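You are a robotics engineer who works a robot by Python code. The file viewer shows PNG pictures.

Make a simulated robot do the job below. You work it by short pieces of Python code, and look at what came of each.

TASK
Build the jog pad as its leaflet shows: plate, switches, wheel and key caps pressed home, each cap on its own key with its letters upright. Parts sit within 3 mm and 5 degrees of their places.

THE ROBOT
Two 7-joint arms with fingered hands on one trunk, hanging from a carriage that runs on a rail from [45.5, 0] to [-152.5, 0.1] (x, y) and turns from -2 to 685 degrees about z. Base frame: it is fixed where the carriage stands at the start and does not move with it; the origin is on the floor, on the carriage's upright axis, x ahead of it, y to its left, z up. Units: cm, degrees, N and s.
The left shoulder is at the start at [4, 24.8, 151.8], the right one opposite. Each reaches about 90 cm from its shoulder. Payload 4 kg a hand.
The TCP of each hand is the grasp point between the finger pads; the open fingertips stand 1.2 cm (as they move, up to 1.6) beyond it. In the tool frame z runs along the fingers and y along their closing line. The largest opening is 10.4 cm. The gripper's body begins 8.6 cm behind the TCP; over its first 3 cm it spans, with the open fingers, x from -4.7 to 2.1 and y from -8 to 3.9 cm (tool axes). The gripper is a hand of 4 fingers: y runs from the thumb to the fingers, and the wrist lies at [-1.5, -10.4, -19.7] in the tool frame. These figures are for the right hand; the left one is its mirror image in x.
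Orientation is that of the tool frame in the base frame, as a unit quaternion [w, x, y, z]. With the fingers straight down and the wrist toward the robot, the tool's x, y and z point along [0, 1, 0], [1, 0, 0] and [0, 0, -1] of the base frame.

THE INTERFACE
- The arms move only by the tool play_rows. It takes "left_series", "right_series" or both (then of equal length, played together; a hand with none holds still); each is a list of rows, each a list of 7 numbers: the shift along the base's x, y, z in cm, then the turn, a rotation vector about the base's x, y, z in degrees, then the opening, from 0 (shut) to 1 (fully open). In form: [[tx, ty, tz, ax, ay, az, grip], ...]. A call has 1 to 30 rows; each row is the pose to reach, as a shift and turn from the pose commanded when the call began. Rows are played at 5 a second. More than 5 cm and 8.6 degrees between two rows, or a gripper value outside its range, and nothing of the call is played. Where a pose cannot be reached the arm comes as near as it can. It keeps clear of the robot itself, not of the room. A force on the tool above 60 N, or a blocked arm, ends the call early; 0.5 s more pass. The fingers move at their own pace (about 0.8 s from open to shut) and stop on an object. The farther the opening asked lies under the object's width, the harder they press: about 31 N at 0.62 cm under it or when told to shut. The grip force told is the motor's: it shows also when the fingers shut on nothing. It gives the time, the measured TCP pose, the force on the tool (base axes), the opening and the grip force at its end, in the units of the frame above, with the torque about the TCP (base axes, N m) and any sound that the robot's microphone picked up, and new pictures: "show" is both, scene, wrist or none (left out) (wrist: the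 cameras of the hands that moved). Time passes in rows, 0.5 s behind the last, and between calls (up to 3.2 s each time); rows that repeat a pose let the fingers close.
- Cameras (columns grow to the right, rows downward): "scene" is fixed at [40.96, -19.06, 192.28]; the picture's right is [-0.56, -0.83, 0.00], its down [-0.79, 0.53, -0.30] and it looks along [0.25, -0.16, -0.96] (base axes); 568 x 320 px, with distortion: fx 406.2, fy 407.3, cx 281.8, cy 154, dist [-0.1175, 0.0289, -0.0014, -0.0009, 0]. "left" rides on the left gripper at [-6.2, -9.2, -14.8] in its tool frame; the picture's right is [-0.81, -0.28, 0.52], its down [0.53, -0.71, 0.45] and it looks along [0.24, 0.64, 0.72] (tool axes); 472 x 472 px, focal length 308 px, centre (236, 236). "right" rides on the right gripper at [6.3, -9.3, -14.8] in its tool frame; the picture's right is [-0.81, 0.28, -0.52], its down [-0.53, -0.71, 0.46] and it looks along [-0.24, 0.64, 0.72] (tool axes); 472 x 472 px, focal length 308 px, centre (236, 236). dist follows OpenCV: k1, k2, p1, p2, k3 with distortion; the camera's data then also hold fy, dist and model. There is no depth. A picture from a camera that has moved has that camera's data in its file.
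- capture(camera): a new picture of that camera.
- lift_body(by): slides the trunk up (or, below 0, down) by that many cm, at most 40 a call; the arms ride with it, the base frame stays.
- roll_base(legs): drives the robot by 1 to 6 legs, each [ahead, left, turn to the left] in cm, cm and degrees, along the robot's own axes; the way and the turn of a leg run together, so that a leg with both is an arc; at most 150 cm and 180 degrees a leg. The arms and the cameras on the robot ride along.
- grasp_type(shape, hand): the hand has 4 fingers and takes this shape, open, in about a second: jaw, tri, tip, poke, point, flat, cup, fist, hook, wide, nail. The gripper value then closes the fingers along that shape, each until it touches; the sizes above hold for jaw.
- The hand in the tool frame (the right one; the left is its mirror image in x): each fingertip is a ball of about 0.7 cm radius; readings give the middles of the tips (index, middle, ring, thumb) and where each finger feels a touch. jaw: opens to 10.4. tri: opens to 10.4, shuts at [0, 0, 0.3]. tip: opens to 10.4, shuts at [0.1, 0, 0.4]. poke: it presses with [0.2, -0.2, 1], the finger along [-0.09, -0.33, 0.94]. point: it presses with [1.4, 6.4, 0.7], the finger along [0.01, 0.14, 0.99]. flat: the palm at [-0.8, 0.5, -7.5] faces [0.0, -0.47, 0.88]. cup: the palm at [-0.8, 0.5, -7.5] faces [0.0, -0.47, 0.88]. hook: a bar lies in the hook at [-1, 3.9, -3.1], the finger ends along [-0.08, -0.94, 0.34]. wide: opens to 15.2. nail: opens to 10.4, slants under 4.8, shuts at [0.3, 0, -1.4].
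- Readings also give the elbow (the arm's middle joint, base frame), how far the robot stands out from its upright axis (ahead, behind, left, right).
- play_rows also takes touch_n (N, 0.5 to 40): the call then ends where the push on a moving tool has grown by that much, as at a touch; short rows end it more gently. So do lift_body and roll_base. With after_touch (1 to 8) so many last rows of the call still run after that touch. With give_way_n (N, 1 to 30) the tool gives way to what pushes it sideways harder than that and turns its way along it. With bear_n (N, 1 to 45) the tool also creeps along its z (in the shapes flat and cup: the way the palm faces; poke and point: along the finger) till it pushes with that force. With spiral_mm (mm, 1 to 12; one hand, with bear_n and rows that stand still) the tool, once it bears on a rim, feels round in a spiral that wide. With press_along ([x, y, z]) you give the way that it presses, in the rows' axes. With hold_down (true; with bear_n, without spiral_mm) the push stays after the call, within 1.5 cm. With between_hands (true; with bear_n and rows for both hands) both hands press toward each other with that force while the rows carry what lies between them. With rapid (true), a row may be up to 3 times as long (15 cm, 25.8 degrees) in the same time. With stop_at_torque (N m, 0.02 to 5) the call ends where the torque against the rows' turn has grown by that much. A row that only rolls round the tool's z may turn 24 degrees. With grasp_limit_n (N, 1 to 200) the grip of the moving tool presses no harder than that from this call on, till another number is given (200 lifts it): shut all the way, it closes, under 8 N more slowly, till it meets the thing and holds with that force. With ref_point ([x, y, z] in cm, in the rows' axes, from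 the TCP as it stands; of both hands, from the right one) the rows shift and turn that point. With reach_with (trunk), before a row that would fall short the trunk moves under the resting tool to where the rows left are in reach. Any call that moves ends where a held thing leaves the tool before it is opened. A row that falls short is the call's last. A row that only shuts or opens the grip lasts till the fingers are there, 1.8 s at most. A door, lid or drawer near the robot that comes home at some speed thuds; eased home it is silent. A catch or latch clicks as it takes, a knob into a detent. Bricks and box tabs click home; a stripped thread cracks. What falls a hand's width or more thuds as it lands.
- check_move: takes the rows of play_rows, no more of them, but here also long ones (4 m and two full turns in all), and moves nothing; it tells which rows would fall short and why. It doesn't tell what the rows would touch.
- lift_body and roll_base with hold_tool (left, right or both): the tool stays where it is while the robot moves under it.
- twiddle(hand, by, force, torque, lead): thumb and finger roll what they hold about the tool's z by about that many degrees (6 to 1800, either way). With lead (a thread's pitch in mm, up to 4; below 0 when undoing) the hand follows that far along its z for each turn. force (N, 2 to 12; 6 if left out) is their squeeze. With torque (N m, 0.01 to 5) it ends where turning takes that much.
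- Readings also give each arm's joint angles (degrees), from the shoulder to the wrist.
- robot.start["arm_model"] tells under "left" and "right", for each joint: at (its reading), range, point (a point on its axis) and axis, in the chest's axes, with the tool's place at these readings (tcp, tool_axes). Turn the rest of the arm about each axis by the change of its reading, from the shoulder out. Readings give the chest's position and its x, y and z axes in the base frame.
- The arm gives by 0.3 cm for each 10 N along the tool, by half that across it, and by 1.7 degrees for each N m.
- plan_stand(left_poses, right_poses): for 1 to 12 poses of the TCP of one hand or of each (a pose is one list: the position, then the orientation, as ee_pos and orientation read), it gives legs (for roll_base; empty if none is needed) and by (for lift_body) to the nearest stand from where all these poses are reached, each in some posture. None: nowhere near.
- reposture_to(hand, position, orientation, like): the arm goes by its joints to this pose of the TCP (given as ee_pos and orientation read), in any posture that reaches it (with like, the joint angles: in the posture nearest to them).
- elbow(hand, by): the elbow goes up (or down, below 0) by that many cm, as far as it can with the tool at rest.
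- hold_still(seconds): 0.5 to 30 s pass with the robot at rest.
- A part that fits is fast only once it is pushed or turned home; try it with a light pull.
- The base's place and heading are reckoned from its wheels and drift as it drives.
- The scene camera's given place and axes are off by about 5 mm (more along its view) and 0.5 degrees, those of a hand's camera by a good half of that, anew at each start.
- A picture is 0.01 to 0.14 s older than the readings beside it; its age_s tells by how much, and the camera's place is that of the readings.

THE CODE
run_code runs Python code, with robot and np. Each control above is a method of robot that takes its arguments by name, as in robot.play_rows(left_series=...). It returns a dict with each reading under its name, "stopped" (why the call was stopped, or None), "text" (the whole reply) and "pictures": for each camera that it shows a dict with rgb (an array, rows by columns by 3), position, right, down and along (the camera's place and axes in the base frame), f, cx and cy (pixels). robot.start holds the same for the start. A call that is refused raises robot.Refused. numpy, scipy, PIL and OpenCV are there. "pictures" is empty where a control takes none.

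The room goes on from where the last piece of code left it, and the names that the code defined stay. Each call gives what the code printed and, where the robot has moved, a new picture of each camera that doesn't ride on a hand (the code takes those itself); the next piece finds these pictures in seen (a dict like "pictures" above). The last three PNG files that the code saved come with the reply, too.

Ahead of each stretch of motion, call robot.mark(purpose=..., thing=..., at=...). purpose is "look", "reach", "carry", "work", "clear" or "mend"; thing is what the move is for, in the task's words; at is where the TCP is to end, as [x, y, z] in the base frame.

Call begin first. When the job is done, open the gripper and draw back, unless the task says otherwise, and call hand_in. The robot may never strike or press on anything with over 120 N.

Request:
begin()

```text
The code runs in /workdir/runs/start0.
time: 0.0
left_ee_pos: [50.41, -3.52, 114.38]
left_orientation: [0.0, 0.707, 0.707, 0.0]
left_contact_force: [0.3, -0.3, 0.1]
left_moment: [0.01, 0.05, -0.02]
left_width: 10.36
left_gripper_force: 0.0
left_shape: jaw
left_fingertips: [[-0.6, 5.84, 0.27], [1.15, 5.91, 0.42], [2.85, 6.02, 0.05], [0.02, -5.89, 0.18]]
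left_joint angles: [46.2, 16.0, -71.4, 100.2, 13.8, -88.0, 71.0]
left_elbow: [27.99, 31.07, 130.11]
right_ee_pos: [28.25, -36.44, 112.9]
right_orientation: [-0.001, 0.707, 0.707, 0.001]
right_contact_force: [0.6, 0.3, -0.2]
right_moment: [-0.02, -0.03, -0.01]
right_width: 10.36
right_gripper_force: 0.1
right_shape: jaw
right_fingertips: [[0.66, 5.76, 0.32], [-1.14, 5.9, 0.39], [-2.81, 5.88, -0.02], [0.05, -5.93, 0.26]]
right_joint angles: [20.5, 106.9, -76.4, 143.8, -5.7, -37.7, 98.5]
right_elbow: [2.75, -56.73, 158.27]
trunk travel left (down, up): [-64.0, 12.3]
robot x, y, heading: [0.27, -0.16, 0.0]
stands out: [58.0, 9.4, 37.6, 63.9]
chest position: [-0.04, -0.08, 151.75]
chest axes: [[1.0, 0.0, 0.0], [0.0, 1.0, 0.0], [0.0, 0.0, 1.0]]
at 0 s; pictures: scene
```

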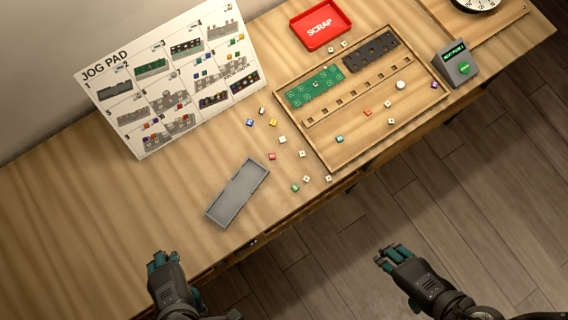

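```python
from PIL import Image
import cv2, json
print(robot.start.keys())
for k,v in robot.start.items():
    if k not in('pictures','text'): print(k, v)
p=robot.start['pictures']['scene']
print({k:v for k,v in p.items() if k!='rgb'})
im=Image.fromarray(p['rgb']); im.resize((568*3,320*3),Image.LANCZOS).save('scene3.png')
for c in ['left','right']:
    r=robot.capture(camera=c)
    print(r.keys())
    q=r['pictures'][c]
    print({k:v for k,v in q.items() if k!='rgb'})
    Image.fromarray(q['rgb']).resize((944,944),Image.LANCZOS).save(c+'.png')
```

```text
dict_keys(['stopped', 'text', 'time', 'left_ee_pos', 'left_orientation', 'left_contact_force', 'left_moment', 'left_width', 'left_gripper_force', 'left_shape', 'left_fingertips', 'left_joint angles', 'left_elbow', 'right_ee_pos', 'right_orientation', 'right_contact_force', 'right_moment', 'right_width', 'right_gripper_force', 'right_shape', 'right_fingertips', 'right_joint angles', 'right_elbow', 'trunk travel left (down, up)', 'robot x, y, heading', 'stands out', 'chest position', 'chest axes', 'pictures', 'arm_model'])
stopped None
time 0.0
left_ee_pos [50.41, -3.52, 114.38]
left_orientation [0.0, 0.707, 0.707, 0.0]
left_contact_force [0.3, -0.3, 0.1]
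left_moment [0.01, 0.05, -0.02]
left_width 10.36
left_gripper_force 0.0
left_shape jaw
left_fingertips [[-0.6, 5.84, 0.27], [1.15, 5.91, 0.42], [2.85, 6.02, 0.05], [0.02, -5.89, 0.18]]
left_joint angles [46.2, 16.0, -71.4, 100.2, 13.8, -88.0, 71.0]
left_elbow [27.99, 31.07, 130.11]
right_ee_pos [28.25, -36.44, 112.9]
right_orientation [-0.001, 0.707, 0.707, 0.001]
right_contact_force [0.6, 0.3, -0.2]
right_moment [-0.02, -0.03, -0.01]
right_width 10.36
right_gripper_force 0.1
right_shape jaw
right_fingertips [[0.66, 5.76, 0.32], [-1.14, 5.9, 0.39], [-2.81, 5.88, -0.02], [0.05, -5.93, 0.26]]
right_joint angles [20.5, 106.9, -76.4, 143.8, -5.7, -37.7, 98.5]
right_elbow [2.75, -56.73, 158.27]
trunk travel left (down, up) [-64.0, 12.3]
robot x, y, heading [0.27, -0.16, 0.0]
stands out [58.0, 9.4, 37.6, 63.9]
chest position [-0.04, -0.08, 151.75]
chest axes [[1.0, 0.0, 0.0], [0.0, 1.0, 0.0], [0.0, 0.0, 1.0]]
arm_model {'left': {'at': [46.16, 15.96, -71.37, 100.16, 13.75, -87.97, 71.02], 'range': [[-66.0, 170.0], [-23.0, 147.0], [-147.0, 147.0], [2.0, 144.0], [-164.0, 164.0], [-115.0, 115.0], [-172.0, 172.0]], 'point': [[4.0, 17.65, 0.0], [4.0, 24.83, 0.0], [10.75, 27.5, -6.48], [27.76, 30.95, -21.45], [33.24, 20.65, -21.57], [39.94, -1.94, -17.59], [43.25, -1.94, -21.98]], 'axis': [[0.0, -1.0, 0.0], [0.6926, 0.0, 0.7213], [-0.6935, -0.275, 0.6659], [-0.593, -0.3071, -0.7444], [-0.2805, 0.9453, -0.1665], [-0.7554, -0.3244, -0.5693], [-0.6017, -0.0004, 0.7987]], 'slides': [False, False, False, False, False, False, False], 'tcp': [50.38, -3.43, -37.31], 'tool_axes': [[0.0004, 1.0, 0.0008], [1.0, -0.0004, -0.0001], [-0.0001, 0.0008, -1.0]]}, 'right': {'at': [20.5, 106.89, -76.41, 143.81, -5.67, -37.66, 98.46], 'range': [[-66.0, 170.0], [-23.0, 147.0], [-147.0, 147.0], [2.0, 144.0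], [-164.0, 164.0], [-115.0, 115.0], [-172.0, 172.0]], 'point': [[4.0, -17.65, 0.0], [4.0, -24.83, 0.0], [3.01, -34.14, 2.65], [2.38, -56.74, 6.4], [8.1, -52.37, -2.77], [17.77, -37.9, -19.15], [21.08, -37.89, -23.54]], 'axis': [[0.0, -1.0, 0.0], [-0.9366, 0.0, -0.3503], [-0.1017, -0.9569, 0.2721], [0.8316, 0.0683, 0.5511], [0.4045, 0.6056, -0.6853], [0.7899, 0.1463, 0.5955], [0.6018, 0.0015, -0.7987]], 'slides': [False, False, False, False, False, False, False], 'tcp': [28.21, -36.36, -38.87], 'tool_axes': [[-0.0002, 1.0, 0.0017], [1.0, 0.0002, 0.0], [0.0, 0.0017, -1.0]]}}
{'position': array([ 40.96, -19.06, 192.28]), 'right': array([-0.5553, -0.8317,  0.    ]), 'down': array([-0.7945,  0.5305, -0.2956]), 'along': array([ 0.2458, -0.1641, -0.9553]), 'f': 406.2, 'cx': 281.8, 'cy': 154.0, 'fy': 407.3, 'dist': array([-0.1175,  0.0289, -0.0014, -0.0009,  0.    ]), 'model': 'radial', 'age_s': 0.031}
dict_keys(['stopped', 'text', 'taken', 'pictures'])
{'position': array([ 41.14,  -9.64, 129.18]), 'right': array([-0.2758, -0.8094, -0.5186]), 'down': array([-0.7134,  0.5339, -0.4539]), 'along': array([ 0.6442,  0.2448, -0.7245]), 'f': 307.5, 'cx': 236.0, 'cy': 236.0, 'age_s': 0.024}
dict_keys(['stopped', 'text', 'taken', 'pictures'])
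{'position': array([ 19.02, -30.14, 127.89]), 'right': array([ 0.2742, -0.8118,  0.5156]), 'down': array([-0.7137, -0.5312, -0.4567]), 'along': array([ 0.6447, -0.2428, -0.7249]), 'f': 307.5, 'cx': 236.0, 'cy': 236.0, 'age_s': 0.024}
at 0 s; pictures: scene3.png, left.png, right.png
```

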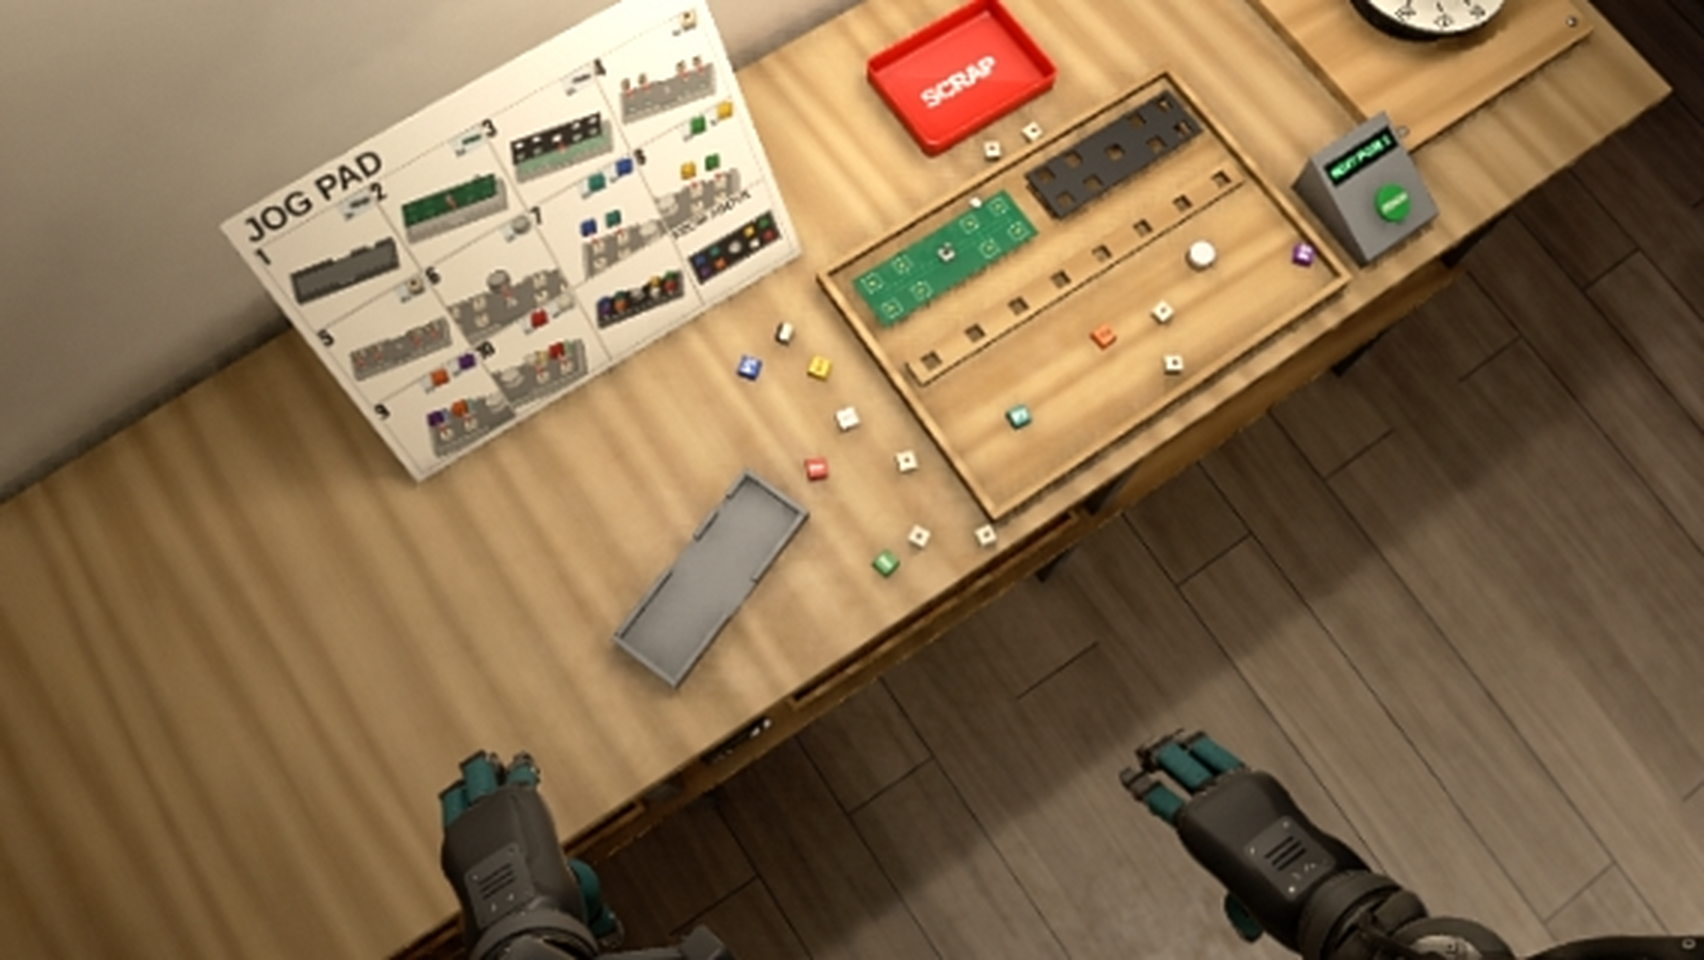

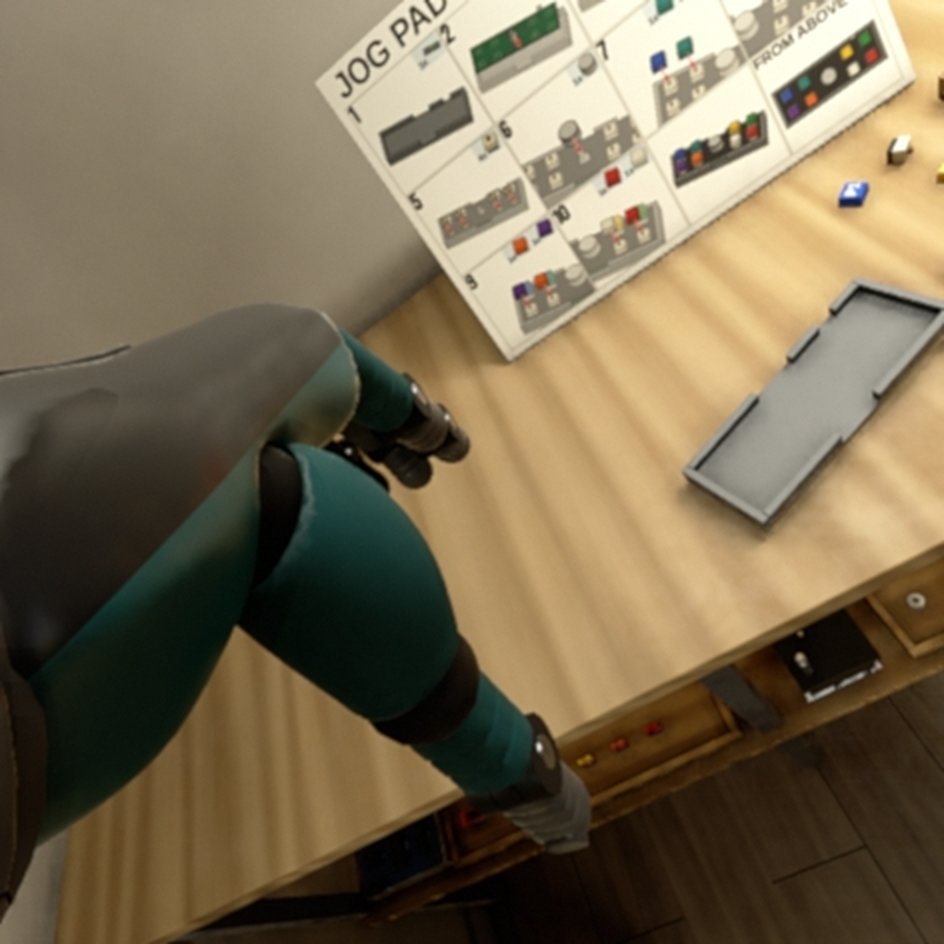

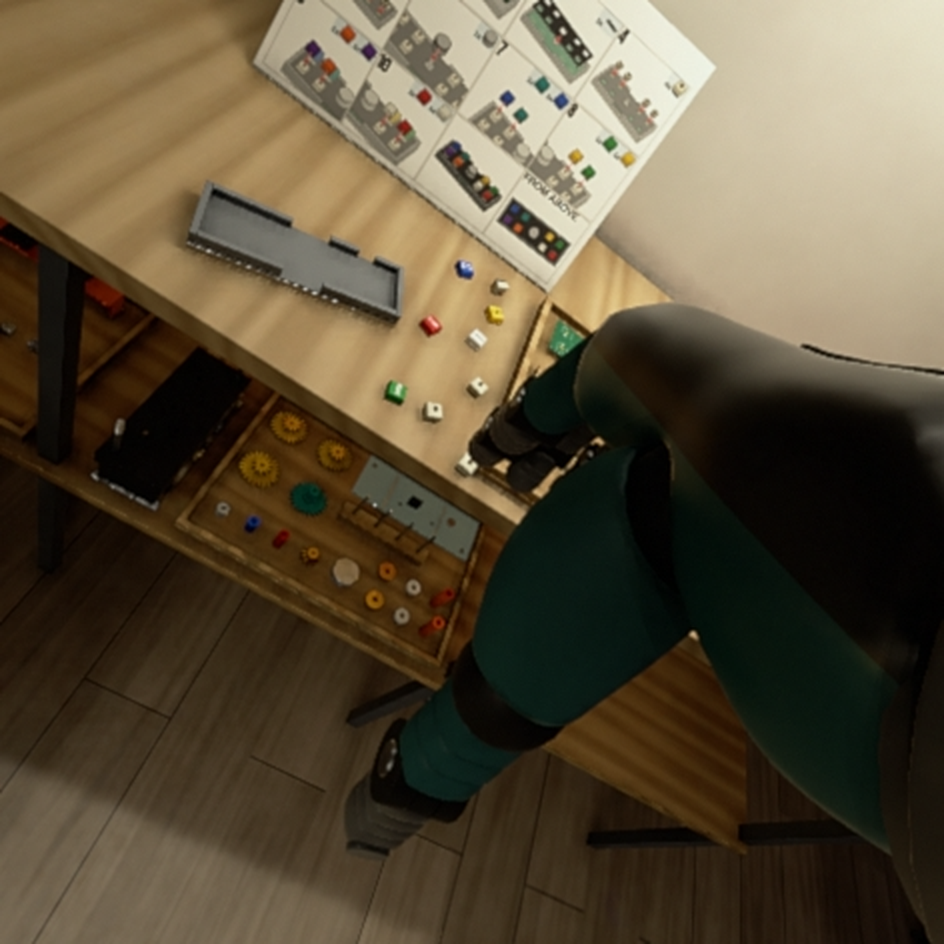

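```python
def cap(c,n=6):
    acc=None
    for i in range(n):
        q=robot.capture(camera=c)['pictures'][c]
        acc=q['rgb'].astype(float) if acc is None else acc+q['rgb']
    q=dict(q); q['rgb']=(acc/n).round().astype(np.uint8); q['f32']=acc/n
    return q
def crop(q,box,s,name,grid=False):
    im=Image.fromarray(q['rgb']).crop(box); im=im.resize((int(im.width*s),int(im.height*s)),Image.BICUBIC); im.save(name); return im
S0=cap('scene',10); L0=cap('left',10); R0=cap('right',10)
crop(S0,(65,0,275,165),7,'a.png'); crop(L0,(150,0,472,190),5,'b.png'); crop(R0,(120,0,365,155),6,'c.png')
```

```text
at 0 s; pictures: a.png, b.png, c.png
```

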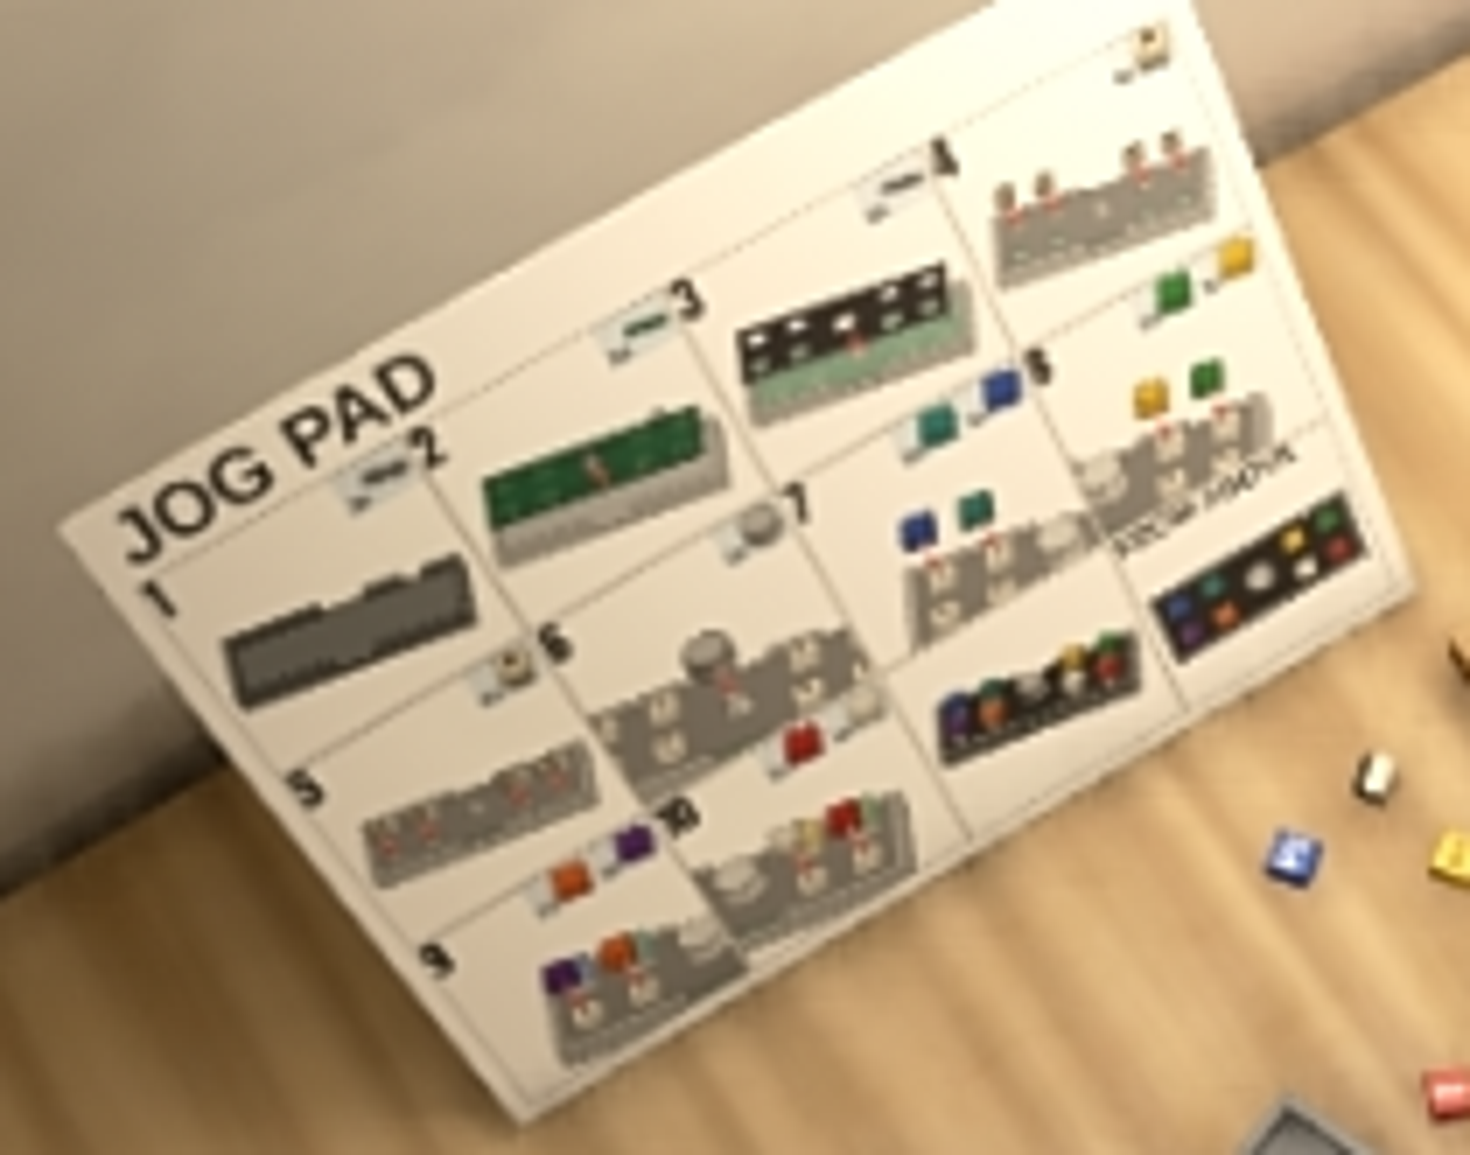

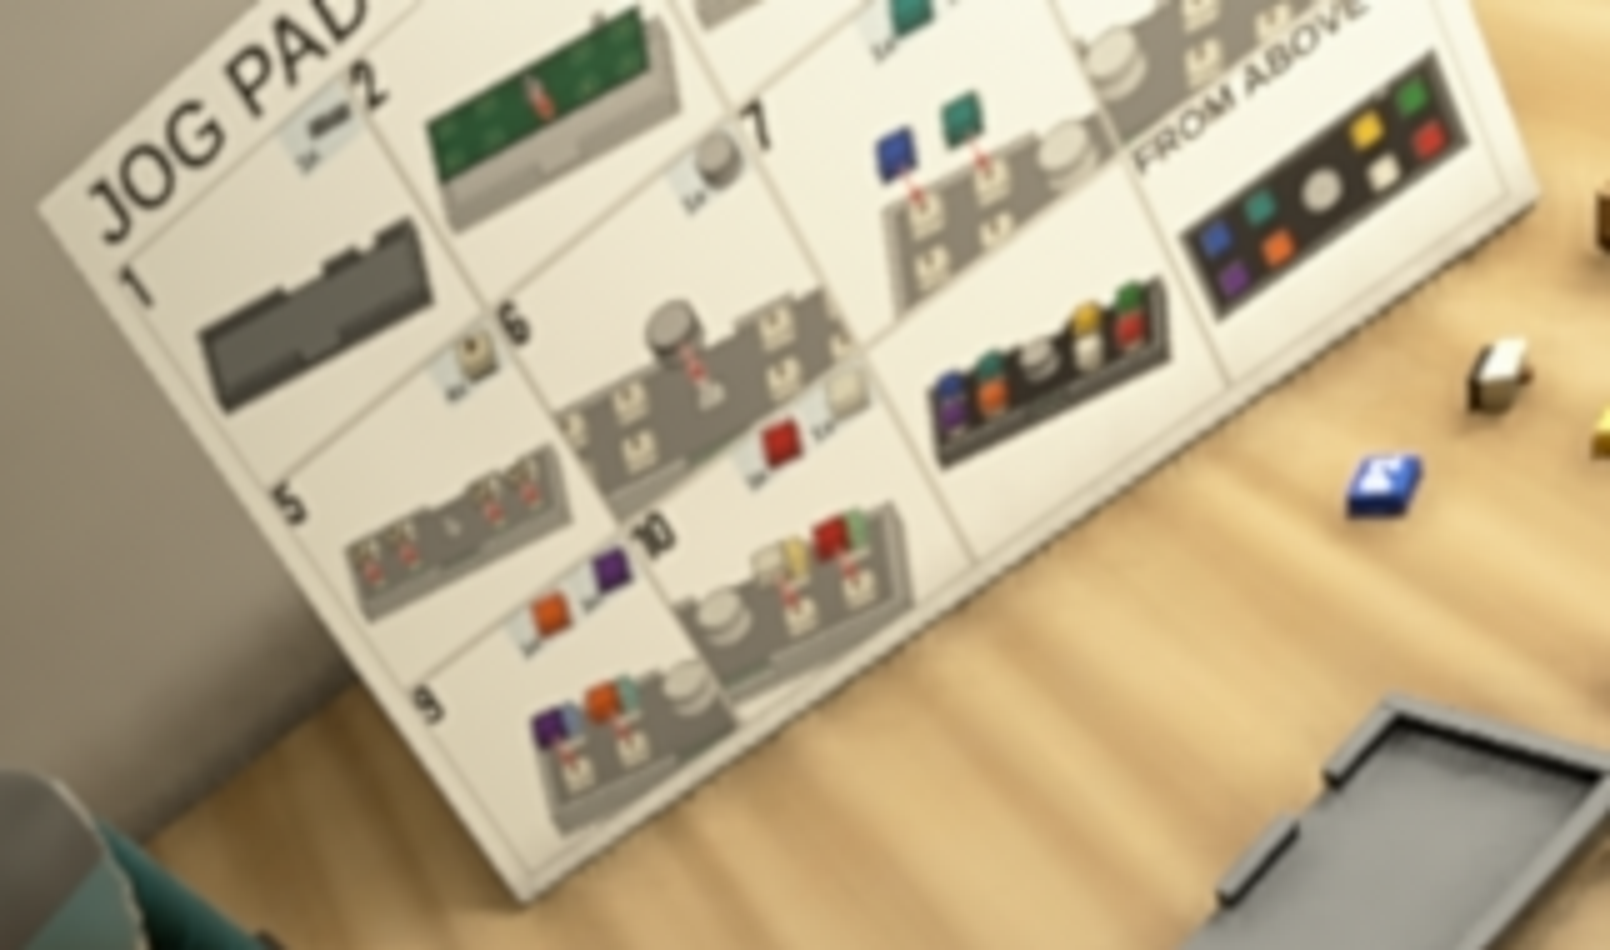

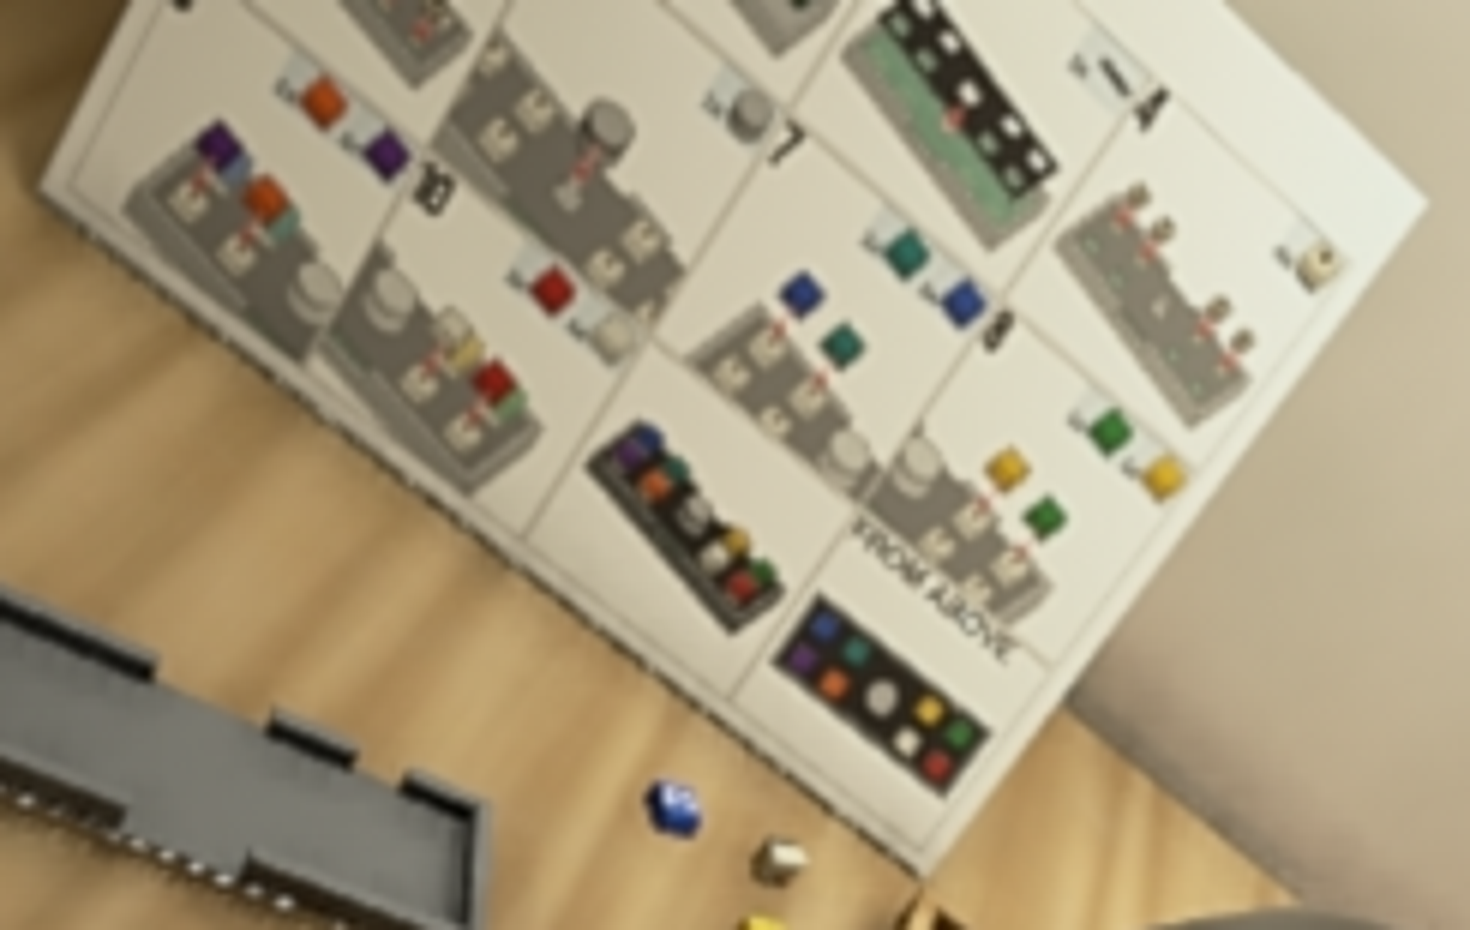

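```python
crop(S0,(195,90,350,240),8,'a.png'); crop(S0,(270,0,490,180),7,'b.png'); crop(R0,(80,80,300,260),6,'c.png')
```

```text
at 0 s; pictures: a.png, b.png, c.png
```

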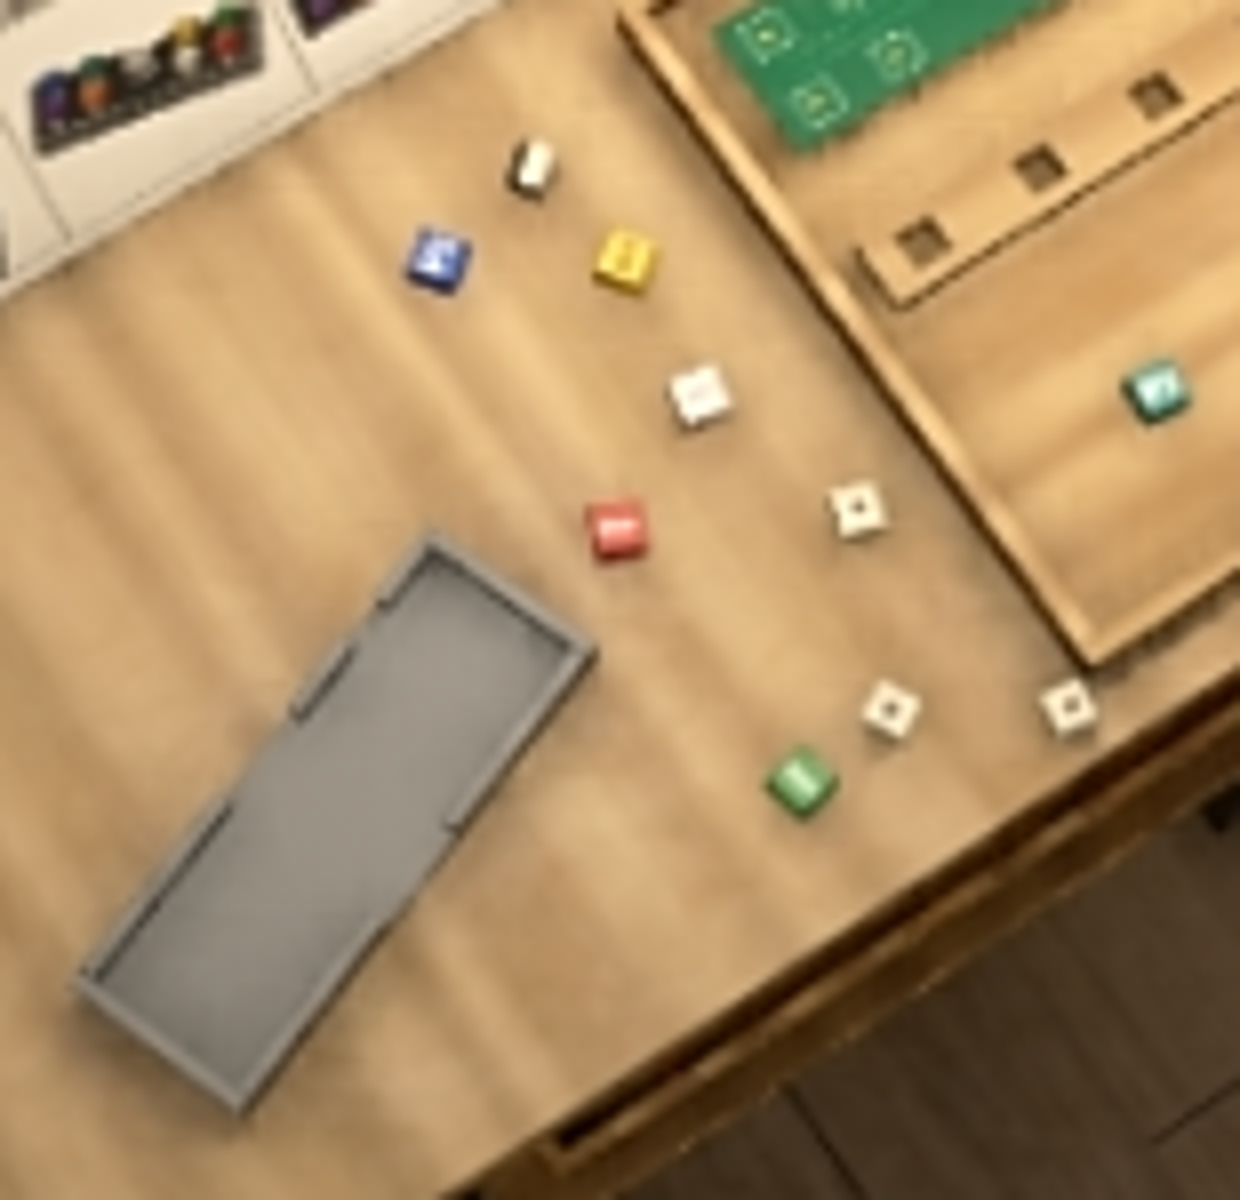

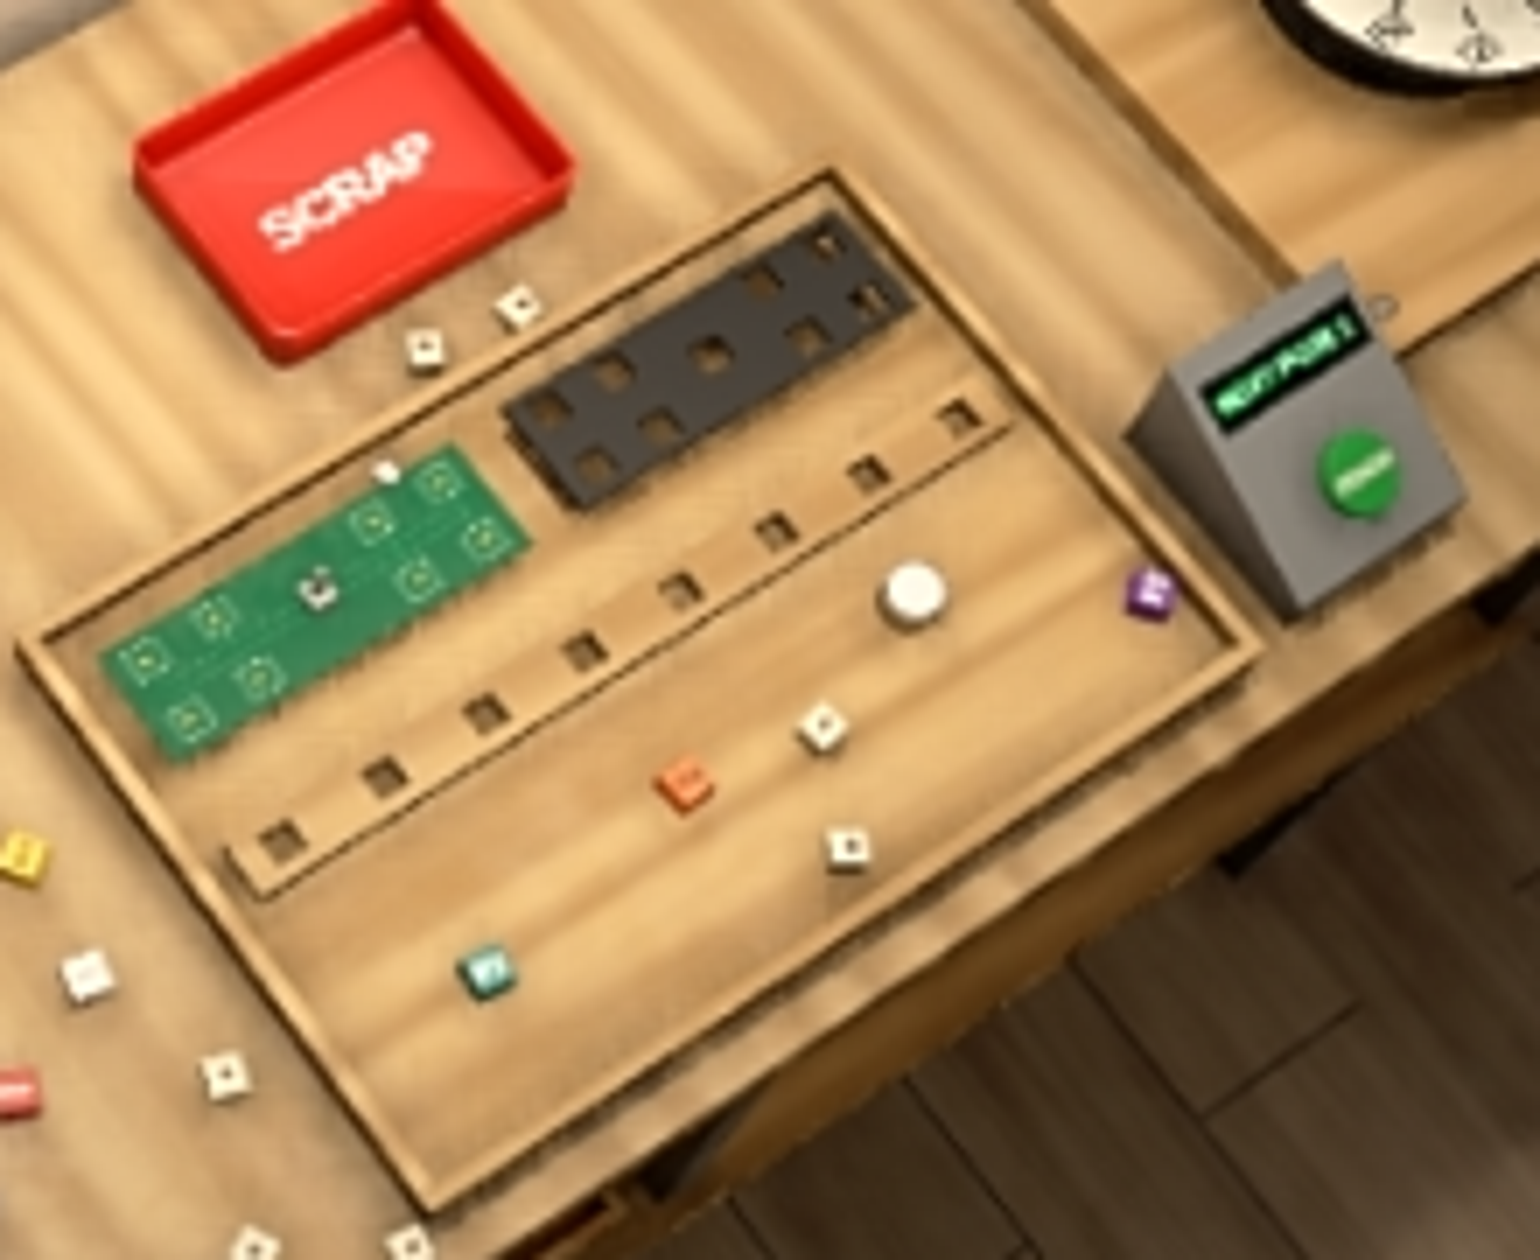

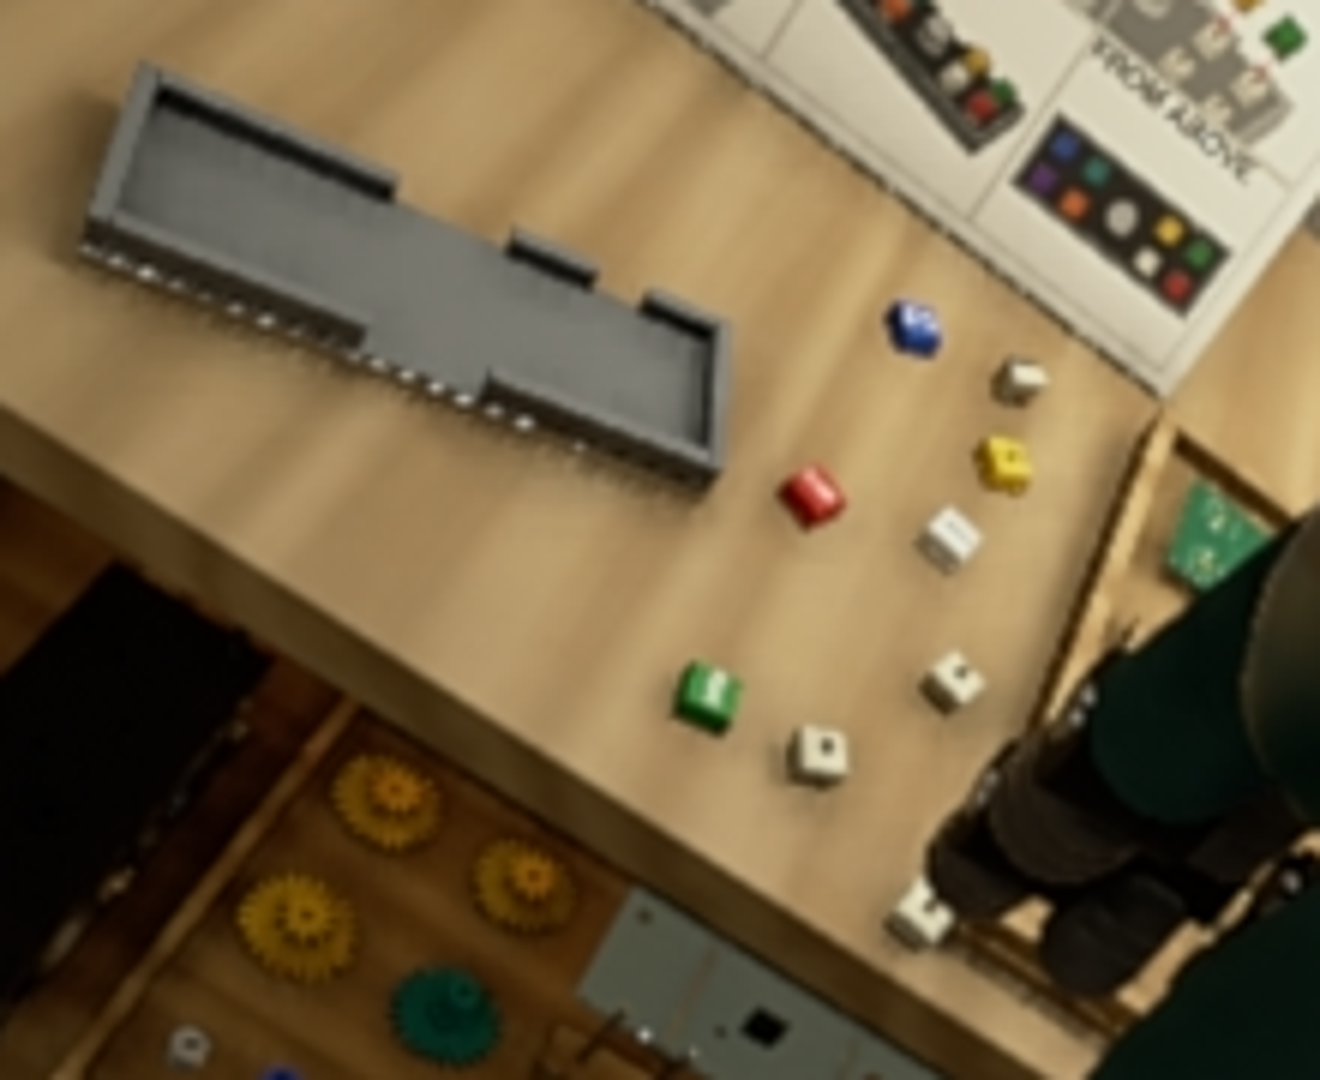

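```python
from scipy.spatial.transform import Rotation as Rot
from scipy.optimize import least_squares
np.set_printoptions(precision=2,suppress=True,linewidth=150)
def camR(q): 
    M=np.array([q['right'],q['down'],q['along']],float)
    u,s,vt=np.linalg.svd(M); return u@vt
def proj(q,P):
    P=np.atleast_2d(np.array(P,float)); X=(P-np.array(q['position']))@camR(q).T
    x=X[:,0]/X[:,2]; y=X[:,1]/X[:,2]
    if 'dist' in q:
        k1,k2,p1,p2,k3=q['dist']; r2=x*x+y*y; rr=1+k1*r2+k2*r2*r2+k3*r2**3
        x,y=x*rr+2*p1*x*y+p2*(r2+2*x*x), y*rr+p1*(r2+2*y*y)+2*p2*x*y
    return np.stack([x*q['f']+q['cx'],y*q.get('fy',q['f'])+q['cy']],1)
def ray(q,uv):
    u,v=uv
    if 'dist' in q:
        K=np.array([[q['f'],0,q['cx']],[0,q['fy'],q['cy']],[0,0,1]])
        x,y=cv2.undistortPointsIter(np.array([[[u,v]]],float),K,np.array(q['dist'],float),None,None,(3,50,1e-9))[0,0]
    else: x,y=(u-q['cx'])/q['f'],(v-q['cy'])/q['f']
    d=np.array([x,y,1])@camR(q); return np.array(q['position'],float),d/np.linalg.norm(d)
def onz(q,uv,z):
    o,d=ray(q,uv); return o+d*(z-o[2])/d[2]
def tri(obs):
    A=np.zeros((3,3));b=np.zeros(3);rs=[]
    for q,uv in obs:
        o,d=ray(q,uv);M=np.eye(3)-np.outer(d,d);A+=M;b+=M@o;rs.append((o,M))
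    p=np.linalg.solve(A,b); return p,[round(float(np.linalg.norm(M@(p-o))),2) for o,M in rs]
sa=lambda x,y:(195+x/8,90+y/8); sb=lambda x,y:(270+x/7,y/7); rc=lambda x,y:(80+x/6,80+y/6); lb=lambda x,y:(150+x/5,y/5)
pts={'blue':[(S0,sa(438,260)),(R0,rc(916,322)),(L0,lb(1386,478))],
'yellow':[(S0,sa(627,260)),(R0,rc(1006,458))],
'red':[(S0,sa(617,528)),(R0,rc(814,490))],
'green':[(S0,sa(802,780)),(R0,rc(712,688))],
'sw1':[(S0,sa(857,507)),(R0,rc(960,670))],
'sw2':[(S0,sa(891,708)),(R0,rc(826,745))],
'case_bl':[(S0,sa(75,985)),(R0,rc(143,62)),(L0,(686/2,472/2))],
'case_fl':[(S0,sa(240,1112)),(R0,rc(86,215)),(L0,(764/2,520/2))],
'case_br':[(S0,sa(430,535)),(R0,rc(730,318)),(L0,lb(1393,698))],
'case_fr':[(S0,sa(597,650)),(R0,rc(721,470))],
'leaf_bl':[(S0,(65+525/7,1130/7)),(R0,(120+40/6,187/6)),(L0,lb(526,903))],
'leaf_br':[(S0,(65+1418/7,592/7)),(R0,rc(1163,398)),(L0,lb(1540,198))],
'leaf_tl':[(S0,(65+56/7,527/7)),(L0,lb(38,208))]}
for k,o in pts.items(): print(k,*tri(o))
```

```text
blue [ 80.4  -34.41  87.67] [0.3, 0.32, 0.15]
yellow [ 76.74 -39.81  87.61] [0.33, 0.33]
red [ 68.87 -34.25  87.49] [0.33, 0.33]
green [ 58.22 -34.51  87.72] [0.34, 0.34]
sw1 [ 64.88 -41.26  88.1 ] [0.33, 0.33]
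sw2 [ 58.55 -38.29  88.06] [0.31, 0.31]
case_bl [ 65.36 -11.27  88.95] [0.24, 0.29, 0.13]
case_fl [ 59.12 -13.52  88.82] [0.29, 0.42, 0.35]
case_br [ 71.81 -28.75  89.  ] [0.31, 0.21, 0.14]
case_fr [ 65.38 -31.25  88.8 ] [0.29, 0.29]
leaf_bl [87.5  -3.61 87.59] [0.19, 0.24, 0.12]
leaf_br [ 87.67 -44.95  87.14] [0.34, 0.31, 0.19]
leaf_tl [102.82  -3.73 113.  ] [0.11, 0.11]
at 0 s; pictures: none, as the robot has not moved
```

```python
from PIL import ImageDraw
def rect(q,xr,yr,z,ppc,name=None,grid=5,center=None,ang=0):
    # top view: up=+x, left=+y
    H=int((xr[1]-xr[0])*ppc);W=int((yr[1]-yr[0])*ppc)
    X=xr[1]-(np.arange(H)+.5)/ppc; Y=yr[1]-(np.arange(W)+.5)/ppc
    XX,YY=np.meshgrid(X,Y,indexing='ij')
    P=np.stack([XX.ravel(),YY.ravel(),np.full(XX.size,z)],1)
    if center is not None:
        c,s=np.cos(np.radians(ang)),np.sin(np.radians(ang))
        P[:,:2]=P[:,:2]@np.array([[c,s],[-s,c]])+np.array(center)[:2]
    uv=(proj(q,P)-.5).astype(np.float32).reshape(H,W,2)
    src=q['f32'].astype(np.float32) if 'f32' in q else q['rgb'].astype(np.float32)
    a=cv2.remap(src,uv[...,0],uv[...,1],cv2.INTER_CUBIC).clip(0,255).astype(np.uint8)
    im=Image.fromarray(a)
    if grid:
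        d=ImageDraw.Draw(im,'RGBA')
        for x in np.arange(np.ceil(xr[0]/grid)*grid,xr[1],grid):
            v=(xr[1]-x)*ppc; d.line([0,v,W,v],fill=(0,255,255,70)); d.text((2,v),f'{x:g}',fill=(0,0,255))
        for y in np.arange(np.ceil(yr[0]/grid)*grid,yr[1],grid):
            u=(yr[1]-y)*ppc; d.line([u,0,u,H],fill=(0,255,255,70)); d.text((u,2),f'{y:g}',fill=(0,0,255))
    if name: im.save(name)
    return im
rect(S0,(45,100),(-110,0),87.8,16,'a.png')
```

```text
at 0 s; pictures: a.png
```

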